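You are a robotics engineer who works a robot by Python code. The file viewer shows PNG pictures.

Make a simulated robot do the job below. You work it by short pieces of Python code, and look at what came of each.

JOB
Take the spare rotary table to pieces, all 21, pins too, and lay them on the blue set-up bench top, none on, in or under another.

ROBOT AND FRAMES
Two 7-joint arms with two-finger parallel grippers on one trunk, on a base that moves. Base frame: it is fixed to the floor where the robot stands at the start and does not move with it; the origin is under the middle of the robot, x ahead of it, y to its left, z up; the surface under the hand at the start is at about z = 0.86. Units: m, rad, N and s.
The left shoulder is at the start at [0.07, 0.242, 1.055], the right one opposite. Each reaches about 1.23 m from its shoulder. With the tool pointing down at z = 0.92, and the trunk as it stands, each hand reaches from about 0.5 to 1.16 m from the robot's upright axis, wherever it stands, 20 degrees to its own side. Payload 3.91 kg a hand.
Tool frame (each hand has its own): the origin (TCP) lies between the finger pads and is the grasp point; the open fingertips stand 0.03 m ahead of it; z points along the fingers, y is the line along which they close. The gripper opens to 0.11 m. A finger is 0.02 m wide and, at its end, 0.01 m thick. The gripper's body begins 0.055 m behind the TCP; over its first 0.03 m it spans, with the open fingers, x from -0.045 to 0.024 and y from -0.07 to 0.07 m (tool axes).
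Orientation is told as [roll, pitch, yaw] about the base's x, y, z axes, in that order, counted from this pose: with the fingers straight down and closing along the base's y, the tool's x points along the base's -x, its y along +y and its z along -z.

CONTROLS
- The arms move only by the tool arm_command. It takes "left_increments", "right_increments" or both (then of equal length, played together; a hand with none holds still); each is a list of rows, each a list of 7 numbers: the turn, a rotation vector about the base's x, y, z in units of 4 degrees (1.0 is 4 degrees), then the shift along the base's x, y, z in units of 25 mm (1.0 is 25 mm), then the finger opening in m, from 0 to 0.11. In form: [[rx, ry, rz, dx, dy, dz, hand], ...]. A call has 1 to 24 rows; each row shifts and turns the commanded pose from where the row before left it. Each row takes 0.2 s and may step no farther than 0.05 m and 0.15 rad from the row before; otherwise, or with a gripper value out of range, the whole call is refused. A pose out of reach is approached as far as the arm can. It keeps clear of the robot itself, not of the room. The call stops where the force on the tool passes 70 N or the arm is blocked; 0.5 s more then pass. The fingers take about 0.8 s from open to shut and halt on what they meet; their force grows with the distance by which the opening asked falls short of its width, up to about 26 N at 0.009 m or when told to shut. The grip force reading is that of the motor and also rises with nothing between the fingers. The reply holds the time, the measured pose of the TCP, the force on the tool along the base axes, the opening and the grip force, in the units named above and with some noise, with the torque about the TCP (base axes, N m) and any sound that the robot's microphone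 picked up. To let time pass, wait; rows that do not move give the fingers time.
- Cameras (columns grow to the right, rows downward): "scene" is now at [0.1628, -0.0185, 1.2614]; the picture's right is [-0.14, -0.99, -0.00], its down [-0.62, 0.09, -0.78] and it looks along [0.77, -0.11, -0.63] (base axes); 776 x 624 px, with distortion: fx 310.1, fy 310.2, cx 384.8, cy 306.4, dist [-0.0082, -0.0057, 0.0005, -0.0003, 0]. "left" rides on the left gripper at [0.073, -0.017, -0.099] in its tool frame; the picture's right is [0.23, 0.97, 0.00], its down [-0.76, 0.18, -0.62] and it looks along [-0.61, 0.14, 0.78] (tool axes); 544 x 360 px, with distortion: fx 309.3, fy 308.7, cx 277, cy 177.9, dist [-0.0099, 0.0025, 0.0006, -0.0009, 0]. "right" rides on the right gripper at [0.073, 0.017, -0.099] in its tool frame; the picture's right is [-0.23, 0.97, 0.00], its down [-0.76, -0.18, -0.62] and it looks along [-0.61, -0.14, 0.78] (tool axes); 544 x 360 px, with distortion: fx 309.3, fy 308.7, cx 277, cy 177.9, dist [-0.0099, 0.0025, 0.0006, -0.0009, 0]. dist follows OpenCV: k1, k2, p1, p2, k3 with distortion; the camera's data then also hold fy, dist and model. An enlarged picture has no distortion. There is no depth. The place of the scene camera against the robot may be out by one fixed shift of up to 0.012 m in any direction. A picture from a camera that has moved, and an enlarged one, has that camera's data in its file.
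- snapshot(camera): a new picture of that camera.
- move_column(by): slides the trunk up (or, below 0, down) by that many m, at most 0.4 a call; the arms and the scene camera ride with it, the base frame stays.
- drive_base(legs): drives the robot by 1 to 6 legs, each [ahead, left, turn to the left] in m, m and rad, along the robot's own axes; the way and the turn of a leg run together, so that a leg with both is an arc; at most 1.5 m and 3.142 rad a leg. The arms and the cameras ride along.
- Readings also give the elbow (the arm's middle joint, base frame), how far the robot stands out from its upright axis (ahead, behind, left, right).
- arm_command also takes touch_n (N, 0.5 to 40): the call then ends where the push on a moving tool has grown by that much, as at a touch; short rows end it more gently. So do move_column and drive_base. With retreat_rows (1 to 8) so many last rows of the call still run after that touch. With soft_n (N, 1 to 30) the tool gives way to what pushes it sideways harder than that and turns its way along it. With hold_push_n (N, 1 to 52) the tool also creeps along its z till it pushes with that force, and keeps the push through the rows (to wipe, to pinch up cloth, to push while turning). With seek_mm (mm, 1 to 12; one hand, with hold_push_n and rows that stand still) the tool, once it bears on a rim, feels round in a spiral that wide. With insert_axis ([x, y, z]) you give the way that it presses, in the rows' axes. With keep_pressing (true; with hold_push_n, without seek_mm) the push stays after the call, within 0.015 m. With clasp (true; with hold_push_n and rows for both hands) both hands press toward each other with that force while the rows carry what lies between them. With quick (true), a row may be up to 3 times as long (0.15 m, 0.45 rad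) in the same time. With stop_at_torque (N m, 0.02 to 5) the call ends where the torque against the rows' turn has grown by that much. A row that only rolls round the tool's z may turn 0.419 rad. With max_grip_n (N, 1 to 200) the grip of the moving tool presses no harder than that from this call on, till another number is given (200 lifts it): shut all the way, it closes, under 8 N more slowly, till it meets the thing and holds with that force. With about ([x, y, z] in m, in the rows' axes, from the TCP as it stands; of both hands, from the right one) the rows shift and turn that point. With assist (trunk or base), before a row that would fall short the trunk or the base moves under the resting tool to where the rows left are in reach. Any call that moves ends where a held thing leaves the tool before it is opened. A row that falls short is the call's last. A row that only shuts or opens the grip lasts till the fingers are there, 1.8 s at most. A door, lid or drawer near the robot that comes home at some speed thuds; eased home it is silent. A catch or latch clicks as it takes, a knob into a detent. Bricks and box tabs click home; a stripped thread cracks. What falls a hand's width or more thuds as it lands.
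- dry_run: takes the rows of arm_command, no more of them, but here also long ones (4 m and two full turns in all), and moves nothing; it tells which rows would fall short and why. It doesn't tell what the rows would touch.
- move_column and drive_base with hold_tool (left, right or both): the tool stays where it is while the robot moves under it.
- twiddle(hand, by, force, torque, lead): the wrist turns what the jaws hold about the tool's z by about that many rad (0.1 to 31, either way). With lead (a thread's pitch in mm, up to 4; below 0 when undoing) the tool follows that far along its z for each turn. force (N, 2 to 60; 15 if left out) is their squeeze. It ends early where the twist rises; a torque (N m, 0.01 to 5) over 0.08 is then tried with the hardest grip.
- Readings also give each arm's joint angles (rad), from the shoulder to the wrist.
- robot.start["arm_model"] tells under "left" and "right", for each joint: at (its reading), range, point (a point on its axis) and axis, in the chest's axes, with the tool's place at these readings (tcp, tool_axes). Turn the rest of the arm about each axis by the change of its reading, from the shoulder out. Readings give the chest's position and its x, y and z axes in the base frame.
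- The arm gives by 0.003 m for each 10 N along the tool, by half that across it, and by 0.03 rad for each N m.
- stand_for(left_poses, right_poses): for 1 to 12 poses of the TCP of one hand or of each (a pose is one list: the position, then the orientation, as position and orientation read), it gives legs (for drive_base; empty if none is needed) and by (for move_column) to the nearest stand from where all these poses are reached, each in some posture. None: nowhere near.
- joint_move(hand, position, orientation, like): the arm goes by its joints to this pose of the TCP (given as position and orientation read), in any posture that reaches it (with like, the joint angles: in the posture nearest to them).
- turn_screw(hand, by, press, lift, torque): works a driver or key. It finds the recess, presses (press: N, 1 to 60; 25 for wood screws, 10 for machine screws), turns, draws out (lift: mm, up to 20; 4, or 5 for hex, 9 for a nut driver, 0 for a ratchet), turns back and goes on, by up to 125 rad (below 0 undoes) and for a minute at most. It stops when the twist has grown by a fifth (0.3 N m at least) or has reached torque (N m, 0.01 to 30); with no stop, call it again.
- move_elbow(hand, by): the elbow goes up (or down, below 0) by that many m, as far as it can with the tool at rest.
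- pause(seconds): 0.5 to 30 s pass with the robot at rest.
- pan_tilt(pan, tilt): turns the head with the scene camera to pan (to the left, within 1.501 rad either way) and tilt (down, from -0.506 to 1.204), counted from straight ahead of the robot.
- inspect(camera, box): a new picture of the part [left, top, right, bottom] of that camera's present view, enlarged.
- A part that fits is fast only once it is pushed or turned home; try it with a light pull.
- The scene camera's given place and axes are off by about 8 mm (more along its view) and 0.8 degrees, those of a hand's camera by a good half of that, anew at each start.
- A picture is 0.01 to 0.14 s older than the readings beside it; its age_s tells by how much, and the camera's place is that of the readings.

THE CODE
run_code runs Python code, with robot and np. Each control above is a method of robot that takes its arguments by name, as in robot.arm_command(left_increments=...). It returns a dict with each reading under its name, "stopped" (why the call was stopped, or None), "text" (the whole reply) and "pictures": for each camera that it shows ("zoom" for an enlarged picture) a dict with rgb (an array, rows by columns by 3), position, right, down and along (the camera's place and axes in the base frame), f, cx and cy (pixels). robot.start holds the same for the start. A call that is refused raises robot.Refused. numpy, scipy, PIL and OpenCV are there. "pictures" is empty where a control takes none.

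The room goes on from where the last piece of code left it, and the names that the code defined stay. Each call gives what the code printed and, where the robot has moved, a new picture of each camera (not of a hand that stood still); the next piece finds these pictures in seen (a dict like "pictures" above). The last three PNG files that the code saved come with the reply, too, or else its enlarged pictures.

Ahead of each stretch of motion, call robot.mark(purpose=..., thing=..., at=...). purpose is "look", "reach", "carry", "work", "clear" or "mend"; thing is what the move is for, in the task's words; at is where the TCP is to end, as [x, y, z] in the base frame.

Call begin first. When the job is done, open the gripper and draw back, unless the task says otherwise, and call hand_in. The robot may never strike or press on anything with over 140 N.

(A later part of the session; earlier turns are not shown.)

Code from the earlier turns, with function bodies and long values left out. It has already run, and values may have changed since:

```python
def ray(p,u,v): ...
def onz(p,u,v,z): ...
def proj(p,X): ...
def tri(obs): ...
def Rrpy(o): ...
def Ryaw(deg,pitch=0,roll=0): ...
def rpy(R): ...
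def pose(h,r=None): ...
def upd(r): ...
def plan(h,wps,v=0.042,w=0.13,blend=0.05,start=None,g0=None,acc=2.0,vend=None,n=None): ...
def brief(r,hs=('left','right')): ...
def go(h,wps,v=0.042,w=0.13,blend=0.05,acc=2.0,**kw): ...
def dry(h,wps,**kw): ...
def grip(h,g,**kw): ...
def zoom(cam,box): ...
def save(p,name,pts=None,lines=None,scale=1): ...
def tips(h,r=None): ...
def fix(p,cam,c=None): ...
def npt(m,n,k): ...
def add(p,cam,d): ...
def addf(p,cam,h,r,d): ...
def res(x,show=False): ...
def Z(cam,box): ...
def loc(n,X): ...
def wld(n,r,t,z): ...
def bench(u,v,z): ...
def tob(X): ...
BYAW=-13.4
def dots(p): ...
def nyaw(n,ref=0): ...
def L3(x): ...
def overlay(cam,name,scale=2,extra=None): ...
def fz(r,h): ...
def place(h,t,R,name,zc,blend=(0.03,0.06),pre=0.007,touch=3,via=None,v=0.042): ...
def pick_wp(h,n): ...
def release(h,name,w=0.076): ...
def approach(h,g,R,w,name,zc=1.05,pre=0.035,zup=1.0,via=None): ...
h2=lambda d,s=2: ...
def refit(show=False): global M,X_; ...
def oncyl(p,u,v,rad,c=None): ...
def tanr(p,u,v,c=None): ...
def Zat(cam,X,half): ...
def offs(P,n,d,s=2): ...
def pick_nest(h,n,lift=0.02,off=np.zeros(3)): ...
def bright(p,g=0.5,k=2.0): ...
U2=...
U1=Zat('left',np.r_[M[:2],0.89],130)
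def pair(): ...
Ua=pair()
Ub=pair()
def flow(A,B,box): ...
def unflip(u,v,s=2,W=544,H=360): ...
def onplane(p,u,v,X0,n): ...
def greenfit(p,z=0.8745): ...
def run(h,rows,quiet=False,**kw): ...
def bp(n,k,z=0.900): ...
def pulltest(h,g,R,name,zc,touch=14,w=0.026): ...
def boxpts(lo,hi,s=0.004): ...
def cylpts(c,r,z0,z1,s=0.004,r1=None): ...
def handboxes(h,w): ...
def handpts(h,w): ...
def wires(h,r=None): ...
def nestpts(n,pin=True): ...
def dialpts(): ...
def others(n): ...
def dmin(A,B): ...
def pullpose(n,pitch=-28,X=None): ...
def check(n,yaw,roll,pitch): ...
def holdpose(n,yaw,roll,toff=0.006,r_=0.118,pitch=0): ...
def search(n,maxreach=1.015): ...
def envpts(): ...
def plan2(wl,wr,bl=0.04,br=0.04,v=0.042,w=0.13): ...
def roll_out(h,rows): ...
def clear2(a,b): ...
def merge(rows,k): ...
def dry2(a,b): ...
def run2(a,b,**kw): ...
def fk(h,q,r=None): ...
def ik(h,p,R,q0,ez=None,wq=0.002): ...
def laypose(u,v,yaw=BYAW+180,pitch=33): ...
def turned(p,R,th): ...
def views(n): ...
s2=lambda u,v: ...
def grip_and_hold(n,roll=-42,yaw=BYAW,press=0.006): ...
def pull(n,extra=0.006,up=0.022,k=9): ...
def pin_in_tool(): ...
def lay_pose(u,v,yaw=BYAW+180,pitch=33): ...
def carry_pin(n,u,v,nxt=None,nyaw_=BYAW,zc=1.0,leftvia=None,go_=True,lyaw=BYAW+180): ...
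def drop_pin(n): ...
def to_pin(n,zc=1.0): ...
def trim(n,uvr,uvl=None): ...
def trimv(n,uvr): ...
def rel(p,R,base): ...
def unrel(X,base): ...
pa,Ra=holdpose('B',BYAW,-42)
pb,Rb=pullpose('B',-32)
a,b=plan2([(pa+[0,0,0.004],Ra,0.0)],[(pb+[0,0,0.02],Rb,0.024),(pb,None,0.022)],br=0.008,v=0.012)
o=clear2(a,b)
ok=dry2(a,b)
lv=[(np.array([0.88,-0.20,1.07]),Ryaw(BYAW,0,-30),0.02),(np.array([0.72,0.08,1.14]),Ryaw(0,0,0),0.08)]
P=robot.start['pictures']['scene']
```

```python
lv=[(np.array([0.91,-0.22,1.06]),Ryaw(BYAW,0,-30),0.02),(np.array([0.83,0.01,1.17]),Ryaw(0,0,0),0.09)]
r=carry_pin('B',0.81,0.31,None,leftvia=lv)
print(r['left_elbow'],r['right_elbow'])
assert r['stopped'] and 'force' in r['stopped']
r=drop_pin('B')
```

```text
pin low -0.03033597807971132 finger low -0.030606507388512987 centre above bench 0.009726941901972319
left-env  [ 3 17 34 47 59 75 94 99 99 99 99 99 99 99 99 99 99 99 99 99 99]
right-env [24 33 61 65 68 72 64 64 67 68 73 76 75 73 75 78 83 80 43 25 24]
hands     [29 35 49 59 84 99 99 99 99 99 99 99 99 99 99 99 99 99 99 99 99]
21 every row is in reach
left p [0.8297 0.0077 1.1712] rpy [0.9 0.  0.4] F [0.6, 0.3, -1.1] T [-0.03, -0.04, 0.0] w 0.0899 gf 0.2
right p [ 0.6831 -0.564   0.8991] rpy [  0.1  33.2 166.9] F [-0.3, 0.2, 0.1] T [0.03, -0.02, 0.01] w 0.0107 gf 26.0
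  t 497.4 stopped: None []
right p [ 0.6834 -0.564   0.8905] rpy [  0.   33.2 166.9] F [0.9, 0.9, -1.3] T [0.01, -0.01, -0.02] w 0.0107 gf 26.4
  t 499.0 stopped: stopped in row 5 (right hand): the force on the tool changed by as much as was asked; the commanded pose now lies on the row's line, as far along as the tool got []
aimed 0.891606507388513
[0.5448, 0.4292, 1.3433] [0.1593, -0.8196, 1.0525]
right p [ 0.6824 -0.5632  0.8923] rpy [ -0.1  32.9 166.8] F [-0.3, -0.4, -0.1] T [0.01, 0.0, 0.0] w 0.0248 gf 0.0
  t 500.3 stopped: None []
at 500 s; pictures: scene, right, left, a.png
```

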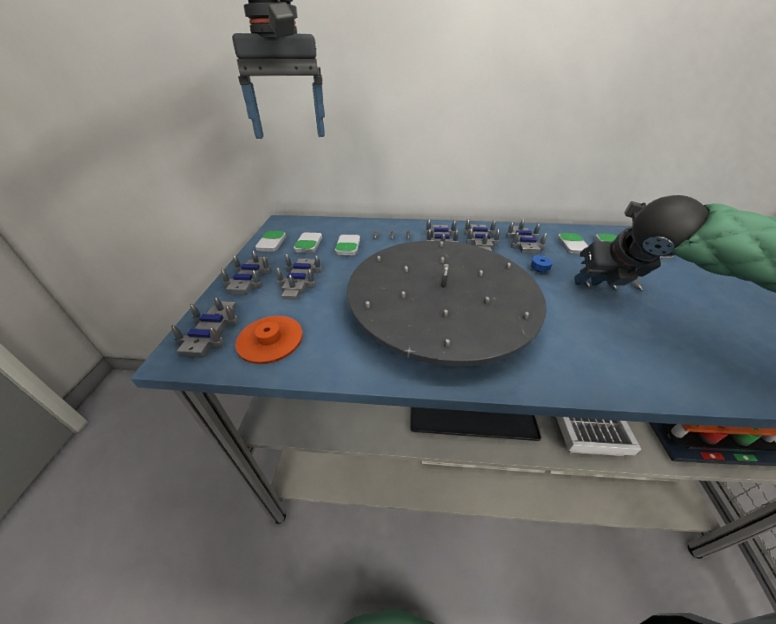

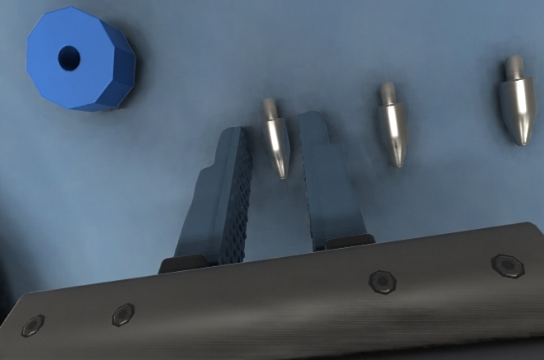

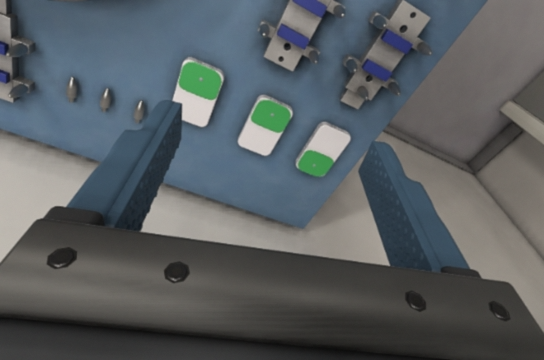

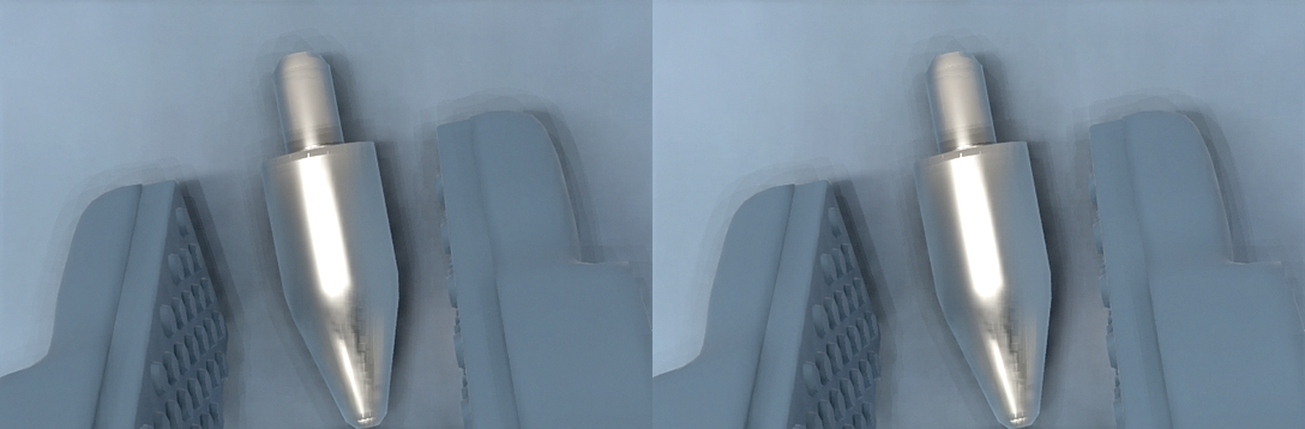

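```python
pr,Rr=pose('right')
end=np.array([0.66,-0.56,1.17])
wr=[(np.r_[pr[:2],0.97],None,None),(end,Ryaw(120,5),0.09)]
b=plan('right',wr,blend=0.03); o=clear2(None,b); ok=dry2(None,b); assert ok
robot.mark(purpose='clear',thing='pieces of the rotary table',at=L3(end))
r=run('right',b); brief(r)
print(tob(np.array([0.6748,-0.2362,0.9])))
A=Z('scene',[140,190,420,390]); B=Z('scene',[410,190,700,390])
save(A,'a.png',scale=1.5); save(B,'b.png',scale=1.5)
```

```text
left-env  [99 99 99 99 99 99 99 99 99 99 99 99]
right-env [ 0 26 65 90 99 99 99 99 99 99 99 99]
hands     [99 99 99 99 99 99 99 99 99 99 99 99]
12 every row is in reach
right p [ 0.6595 -0.5602  1.1708] rpy [  0.2   5.2 119.8] F [0.8, 0.3, 1.0] T [0.01, -0.01, -0.03] w 0.0926 gf 0.0
  t 503.5 stopped: None []
left p [0.8297 0.0076 1.1713] rpy [0.9 0.  0.4] F [0.1, 0.5, 0.2] T [-0.03, 0.03, -0.02] w 0.0899 gf 0.1
right p [ 0.6595 -0.5602  1.1708] rpy [  0.2   5.2 119.8] F [0.8, 0.3, 1.0] T [0.01, -0.01, -0.03] w 0.0926 gf 0.0
  t 503.5 stopped: None []
[0.495  0.2102]
at 503 s; pictures: scene, right, a.png, b.png
```

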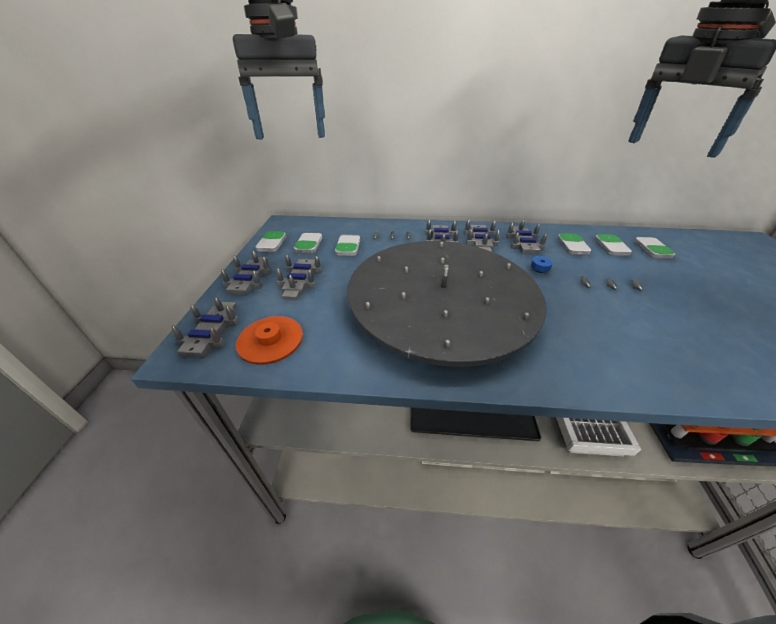

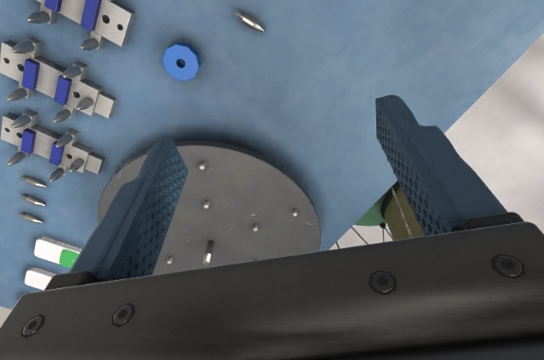

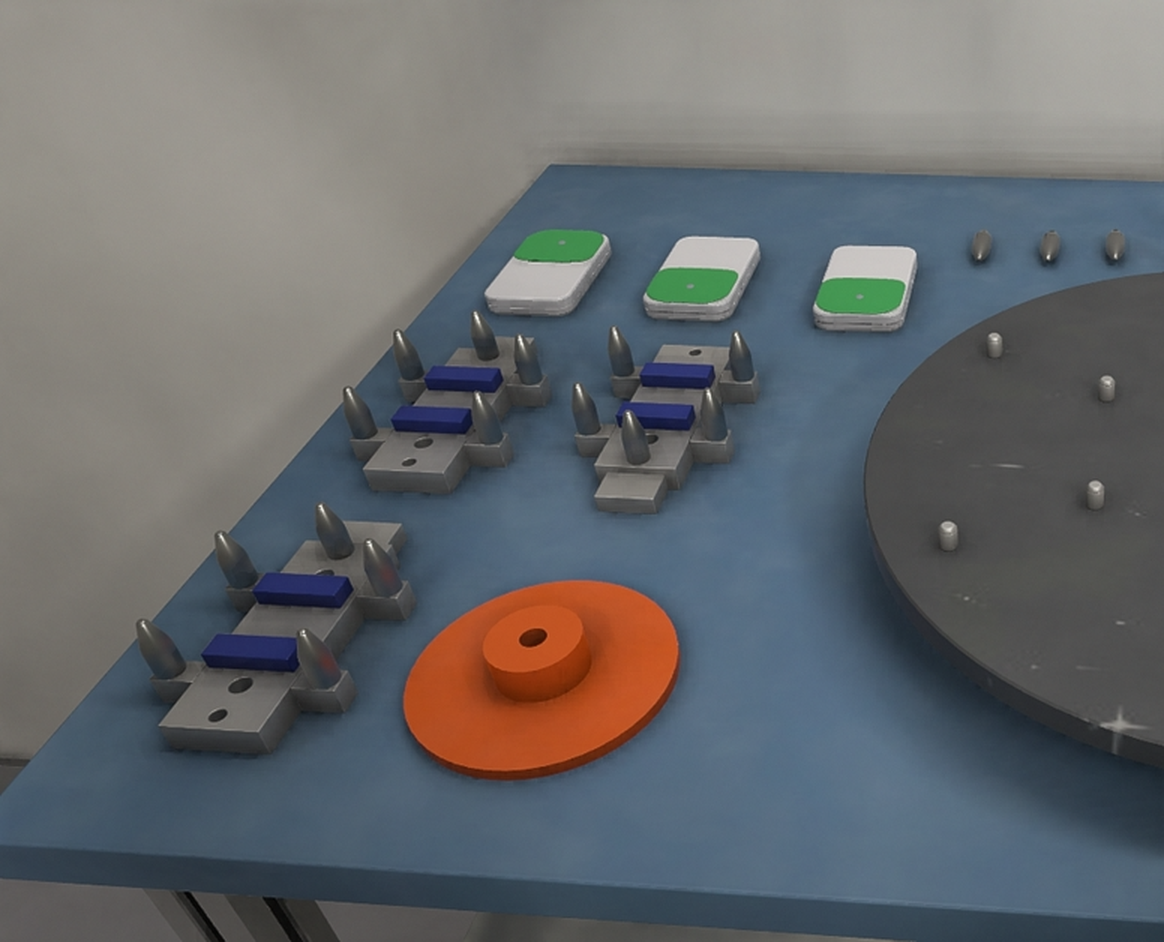

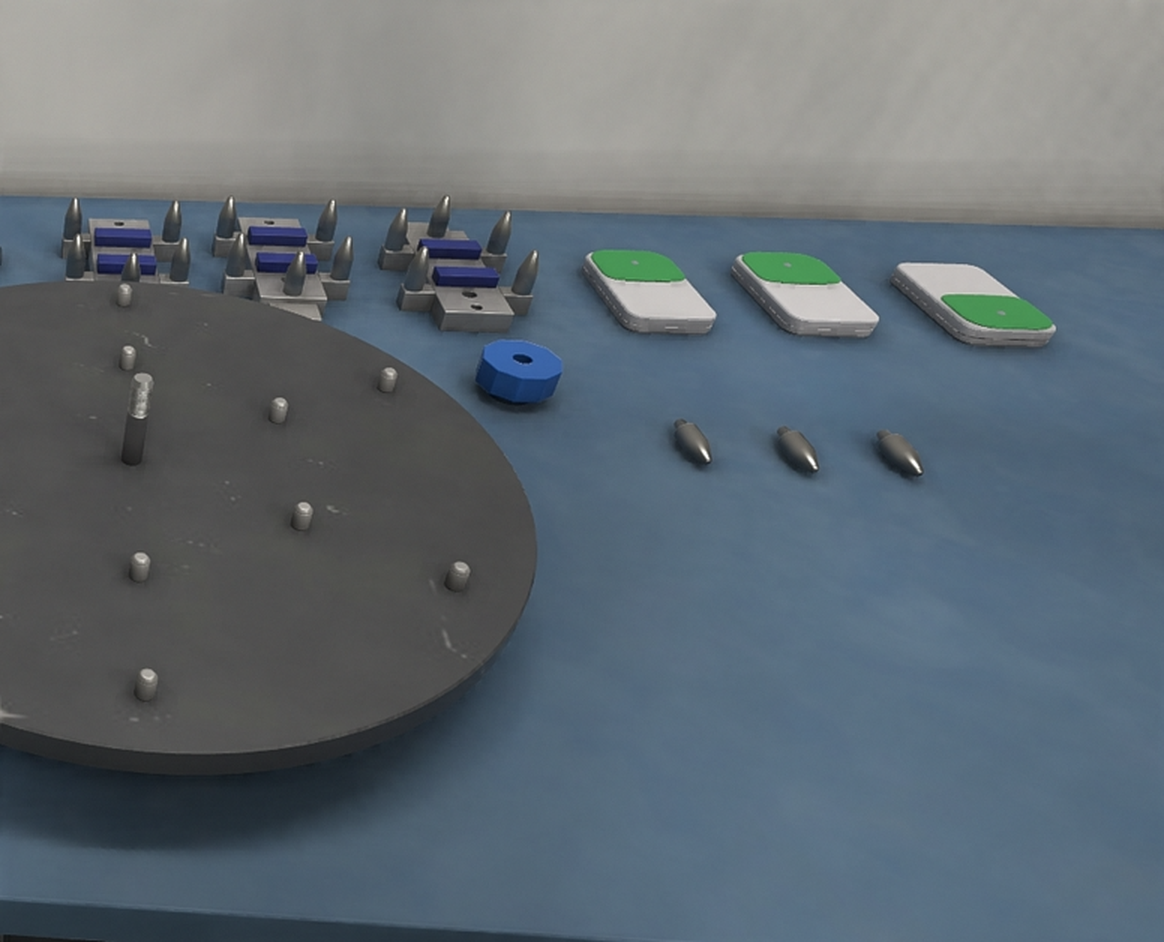

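```python
import os
print(sorted((f,os.path.getsize(f)) for f in os.listdir('.') if os.path.isfile(f))[:80])
def ispic(x): return isinstance(x,dict) and 'rgb' in x
for k,v in list(globals().items()):
    if ispic(v): print(k,np.round(v['position'],3),np.round(v['along'],2),round(v['f']),v['rgb'].shape)
    elif isinstance(v,dict) and any(ispic(q) for q in v.values()): print(k,'dict',[(kk,np.round(q['position'],3)) for kk,q in v.items() if ispic(q)])
    elif isinstance(v,(list,tuple)) and len(v) and any(ispic(q) for q in v): print(k,'list',len(v))
C=np.array([0.6748,-0.2362])
E=envpts(); d=np.linalg.norm(E[:,:2]-C,axis=1); m=(d>0.185)&(E[:,2]>0.862); print('nearest modelled point outside dial',d[m].min(), tob(E[m][d[m].argmin()]))
A=Z('right',[0,0,270,300]); save(A,'a.png',scale=2)
```

```text
[('.mark', 0), ('.new', 54), ('a.png', 897199), ('b.png', 857958), ('c.png', 588408), ('now.json', 79), ('printed.txt', 0), ('s.png', 515883)]
seen dict [('scene', array([ 0.23 , -0.056,  1.264])), ('right', array([ 0.676, -0.625,  1.276])), ('left', array([ 0.755, -0.011,  1.267]))]
S0 [ 0.163 -0.018  1.261] [ 0.77 -0.11 -0.63] 310 (624, 776, 3)
R0 [ 0.454 -0.503  1.258] [ 0.61 -0.14 -0.78] 309 (360, 544, 3)
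L0 [0.771 0.004 1.325] [ 0.61  0.14 -0.78] 309 (360, 544, 3)
ZA [ 0.163 -0.018  1.261] [ 0.77 -0.11 -0.63] 1140 (628, 776, 3)
ZR [ 0.454 -0.503  1.258] [ 0.61 -0.14 -0.78] 839 (358, 544, 3)
P [ 0.163 -0.018  1.261] [ 0.77 -0.11 -0.63] 310 (624, 776, 3)
ZS_L [ 0.163 -0.018  1.261] [ 0.77 -0.11 -0.63] 1794 (628, 776, 3)
ZS_R [ 0.163 -0.018  1.261] [ 0.77 -0.11 -0.63] 1617 (628, 776, 3)
S0z list 4
R0z list 3
R1 [ 0.518 -0.371  1.187] [ 0.53  0.32 -0.78] 309 (360, 544, 3)
R1z list 3
RF1 [ 0.518 -0.371  1.187] [ 0.53  0.32 -0.78] 1576 (358, 544, 3)
RF2 [ 0.518 -0.371  1.187] [ 0.53  0.32 -0.78] 1374 (358, 544, 3)
SF1 [ 0.164 -0.017  1.261] [ 0.77 -0.11 -0.63] 2137 (628, 776, 3)
A1 [ 0.161 -0.018  1.253] [ 0.76 -0.11 -0.64] 2664 (628, 776, 3)
A2 [ 0.517 -0.372  1.183] [ 0.53  0.33 -0.78] 1492 (358, 544, 3)
A3 [ 0.161 -0.018  1.253] [ 0.76 -0.11 -0.64] 2908 (628, 776, 3)
R1f [ 0.517 -0.372  1.183] [ 0.53  0.33 -0.78] 309 (360, 544, 3)
R0f [ 0.452 -0.503  1.255] [ 0.62 -0.13 -0.78] 309 (360, 544, 3)
S0f [ 0.16  -0.019  1.253] [ 0.76 -0.11 -0.64] 310 (624, 776, 3)
Rz0 [ 0.517 -0.372  1.183] [ 0.53  0.33 -0.78] 752 (358, 544, 3)
R2 [ 0.528 -0.358  1.052] [ 0.53  0.33 -0.78] 550 (358, 544, 3)
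R2full [ 0.528 -0.358  1.052] [ 0.53  0.33 -0.78] 309 (360, 544, 3)
B1 [ 0.163 -0.016  1.252] [ 0.76 -0.11 -0.64] 3733 (628, 776, 3)
B2 [ 0.603 -0.204  1.095] [ 0.57 -0.28 -0.77] 1867 (358, 544, 3)
B3 [ 0.603 -0.204  1.095] [ 0.57 -0.28 -0.77] 1845 (358, 544, 3)
B4 [ 0.161 -0.017  1.253] [ 0.76 -0.11 -0.64] 2969 (628, 776, 3)
B5 [ 0.161 -0.017  1.253] [ 0.76 -0.11 -0.64] 2711 (628, 776, 3)
Rz2 [ 0.517 -0.372  1.184] [ 0.53  0.33 -0.78] 749 (358, 544, 3)
Pa [ 0.739 -0.804  0.985] [ 0.57 -0.27 -0.78] 1379 (358, 544, 3)
Pb [ 0.739 -0.804  0.986] [ 0.57 -0.27 -0.78] 1379 (358, 544, 3)
C1 [ 0.162 -0.016  1.253] [ 0.76 -0.11 -0.64] 3407 (628, 776, 3)
C2 [ 0.163 -0.013  1.249] [ 0.76 -0.11 -0.64] 1140 (628, 776, 3)
L1 [ 0.716 -0.215  1.114] [ 0.33  0.53 -0.78] 309 (360, 544, 3)
K1 [ 0.604 -0.199  1.107] [ 0.56 -0.29 -0.78] 1379 (358, 544, 3)
K2 [ 0.623 -0.293  1.074] [ 0.43  0.45 -0.78] 920 (358, 544, 3)
Sc [ 0.229 -0.059  1.253] [ 0.76 -0.12 -0.64] 310 (624, 776, 3)
C3 [ 0.163 -0.013  1.249] [ 0.76 -0.11 -0.64] 2000 (628, 776, 3)
C4 [ 0.163 -0.013  1.249] [ 0.76 -0.11 -0.64] 3435 (628, 776, 3)
C5 [ 0.163 -0.013  1.249] [ 0.76 -0.11 -0.64] 4485 (628, 776, 3)
C6 [ 0.163 -0.013  1.249] [ 0.76 -0.11 -0.64] 4485 (628, 776, 3)
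U1 [0.499 0.164 0.897] [ 0.46 -0.86  0.24] 640 (358, 544, 3)
U [ 0.162 -0.015  1.249] [ 0.76 -0.11 -0.64] 2930 (628, 776, 3)
U2 [0.499 0.166 0.897] [ 0.46 -0.85  0.24] 1394 (358, 544, 3)
Ua list 2
Ub list 2
W1 [ 0.806 -0.054  1.008] [ 0.87 -0.06 -0.49] 1275 (358, 544, 3)
W2 [0.152 0.059 1.249] [ 0.72  0.27 -0.64] 4485 (628, 776, 3)
Pl [ 0.887 -0.233  1.011] [ 0.5  -0.54 -0.68] 641 (358, 544, 3)
W3 [ 0.162 -0.015  1.251] [ 0.76 -0.11 -0.64] 3141 (628, 776, 3)
W [ 0.826 -0.09   0.97 ] [ 0.34  0.88 -0.33] 1041 (358, 544, 3)
Pr [ 0.946 -0.453  0.981] [ 0.35  0.88 -0.34] 753 (358, 544, 3)
A [ 0.227 -0.055  1.256] [ 0.76 -0.12 -0.64] 852 (628, 776, 3)
B [ 0.227 -0.055  1.256] [ 0.76 -0.12 -0.64] 812 (628, 776, 3)
nearest modelled point outside dial 0.2015326539763539 [0.4986 0.4117]
at 503 s; pictures: a.png
```

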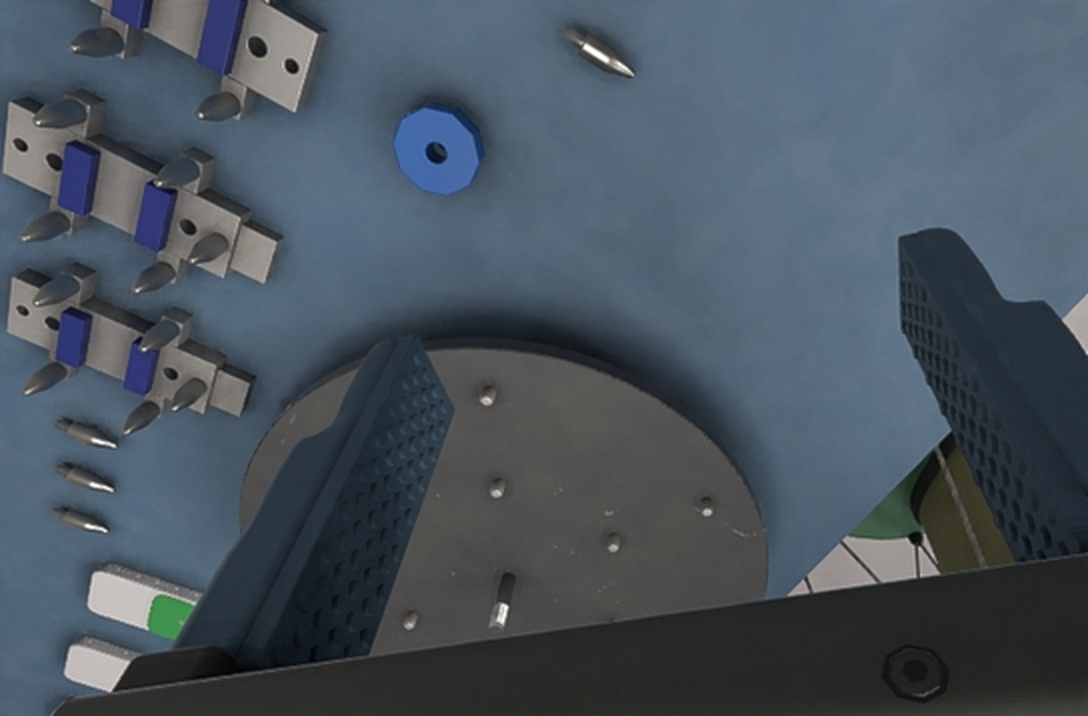

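```python
save(bright(U1,0.7,1.4),'a.png',scale=2); save(bright(U2,0.7,1.4),'b.png',scale=2)
for q in Ua+Ub: print(np.round(q['position'],3),np.round(q['along'],2),q['f'])
save(np.vstack([np.hstack([bright(q,0.7,1.4) for q in Ua]),np.hstack([bright(q,0.7,1.4) for q in Ub])]),'c.png',scale=1.2)
```

```text
[0.499 0.164 0.897] [ 0.46 -0.86  0.24] 1834.5
[0.499 0.164 0.897] [ 0.46 -0.86  0.24] 1834.5
[0.501 0.164 0.897] [ 0.46 -0.86  0.23] 1834.5
[0.501 0.164 0.897] [ 0.46 -0.86  0.23] 1834.5
at 503 s; pictures: a.png, b.png, c.png
```

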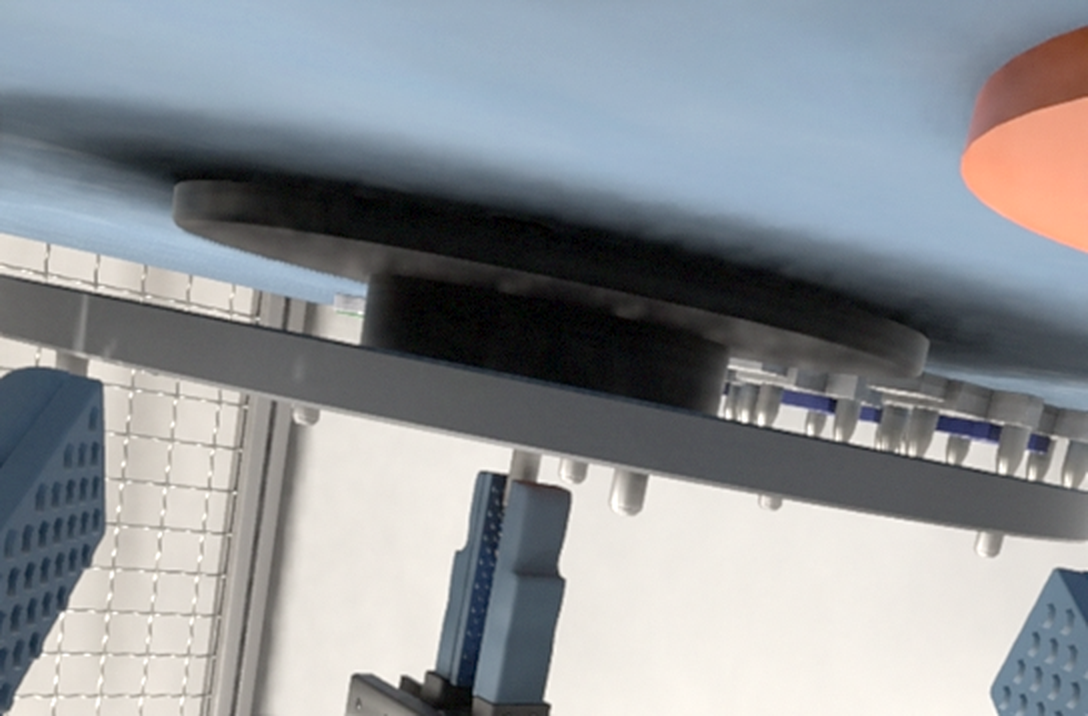

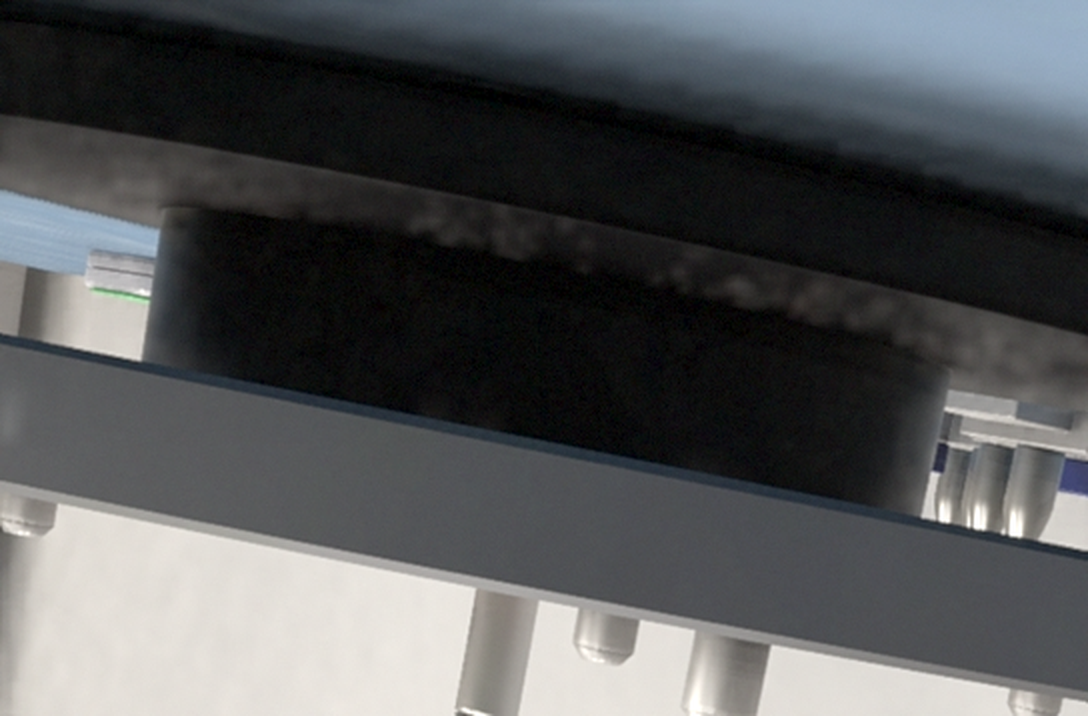

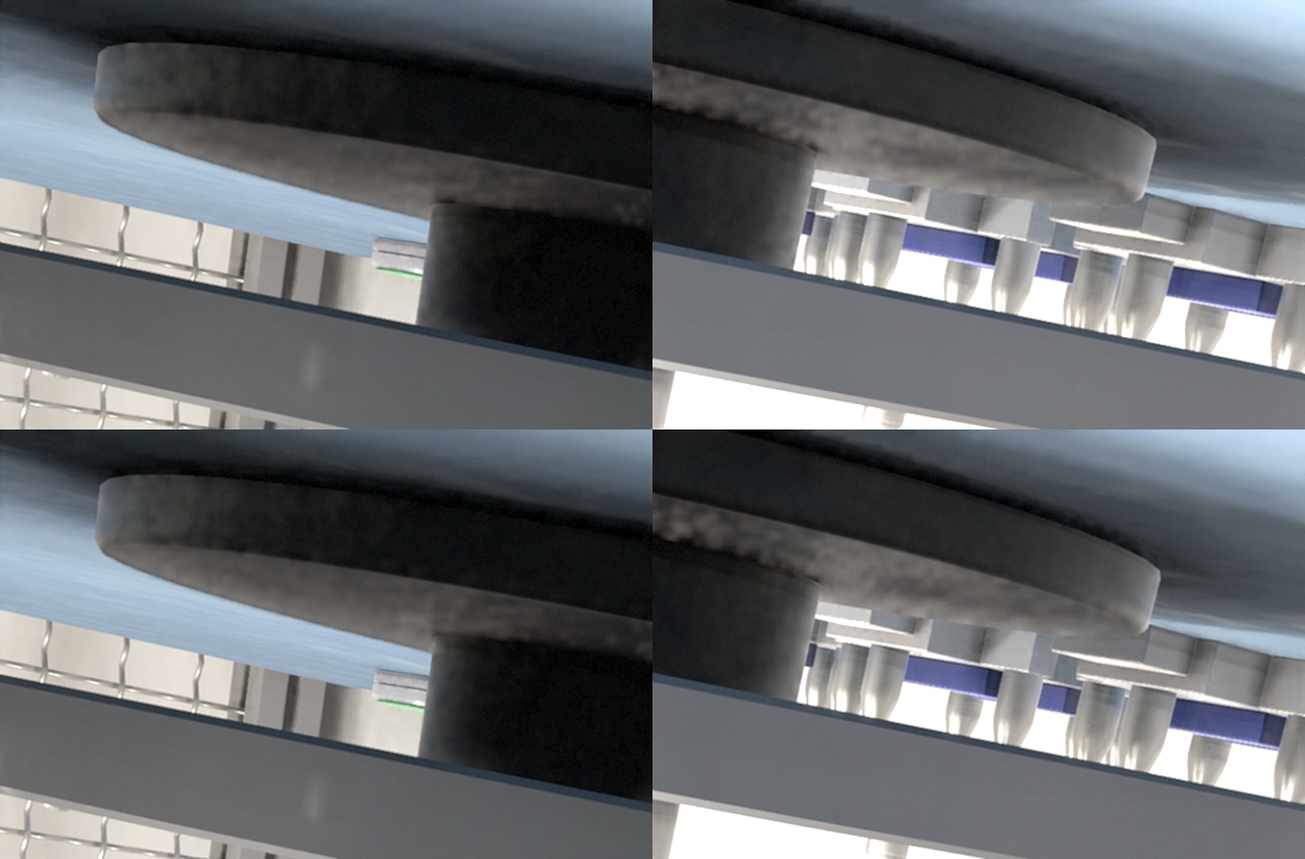

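```python
import linecache
fn=holdpose.__code__.co_filename; print(fn)
pre=''.join(ch for ch in fn if not ch.isdigit())
mine=[k for k in linecache.cache if ''.join(ch for ch in k if not ch.isdigit())==pre]
print(len(mine))
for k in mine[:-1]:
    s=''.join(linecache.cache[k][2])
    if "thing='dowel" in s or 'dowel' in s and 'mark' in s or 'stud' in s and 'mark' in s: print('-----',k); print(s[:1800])
A=Zat('right',np.array([0.6748,-0.2362,0.918]),25); B=Zat('scene',np.array([0.6748,-0.2362,0.925]),30)
save(bright(A,0.7,1.4),'a.png',scale=1.6); save(bright(B,0.7,1.4),'b.png',scale=1.2)
```

```text
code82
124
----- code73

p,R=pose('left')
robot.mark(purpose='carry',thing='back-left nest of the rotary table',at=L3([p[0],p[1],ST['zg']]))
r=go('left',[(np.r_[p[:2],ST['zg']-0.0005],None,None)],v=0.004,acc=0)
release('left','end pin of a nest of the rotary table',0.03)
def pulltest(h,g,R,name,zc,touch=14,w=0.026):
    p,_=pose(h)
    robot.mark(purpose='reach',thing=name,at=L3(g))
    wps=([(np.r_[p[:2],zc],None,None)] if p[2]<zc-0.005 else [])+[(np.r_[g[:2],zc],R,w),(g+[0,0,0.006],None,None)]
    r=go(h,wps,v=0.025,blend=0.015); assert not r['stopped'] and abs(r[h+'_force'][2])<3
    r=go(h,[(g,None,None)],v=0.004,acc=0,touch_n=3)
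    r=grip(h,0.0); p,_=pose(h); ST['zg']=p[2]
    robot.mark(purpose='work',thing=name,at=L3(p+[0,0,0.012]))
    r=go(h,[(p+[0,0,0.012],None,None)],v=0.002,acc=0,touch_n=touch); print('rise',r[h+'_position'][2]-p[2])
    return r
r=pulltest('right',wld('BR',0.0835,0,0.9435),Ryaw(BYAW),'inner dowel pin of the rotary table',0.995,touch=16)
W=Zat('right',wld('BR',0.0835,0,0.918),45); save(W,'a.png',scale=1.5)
at 503 s; pictures: a.png, b.png
```

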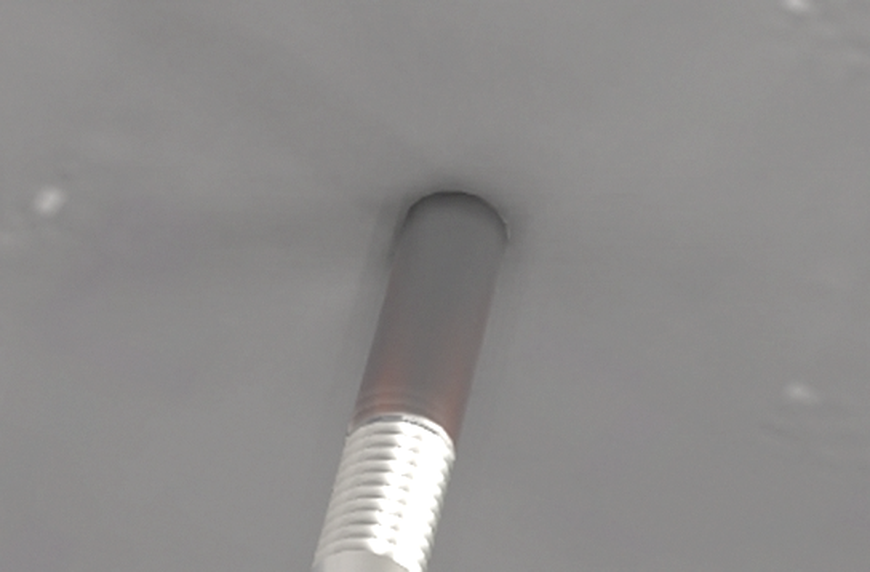

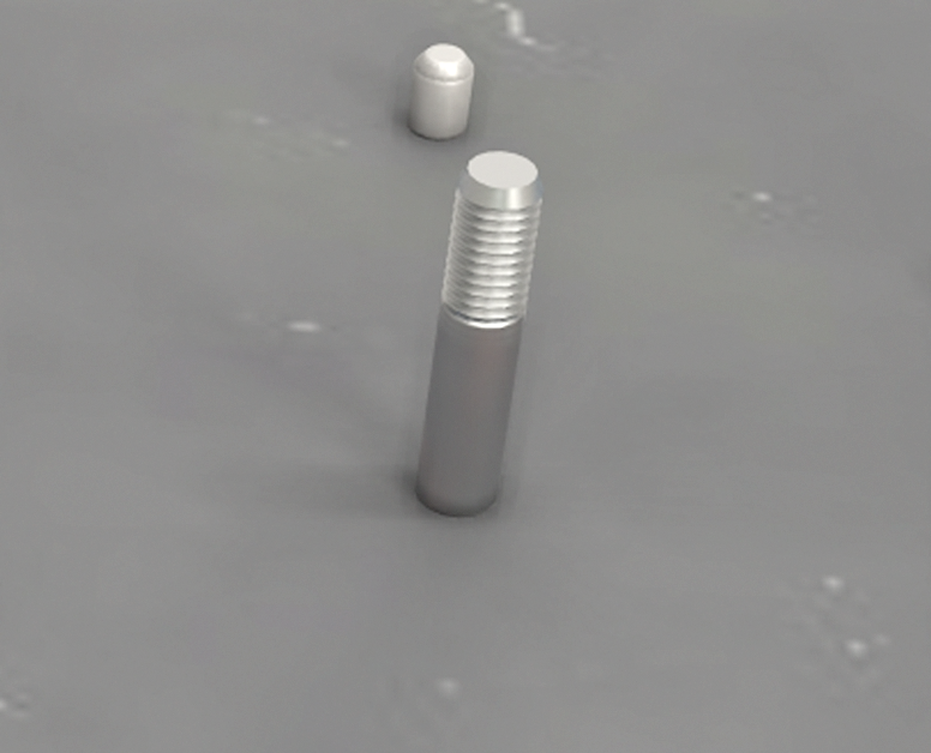

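Request:
hand_in()

```text
Handed in.
```

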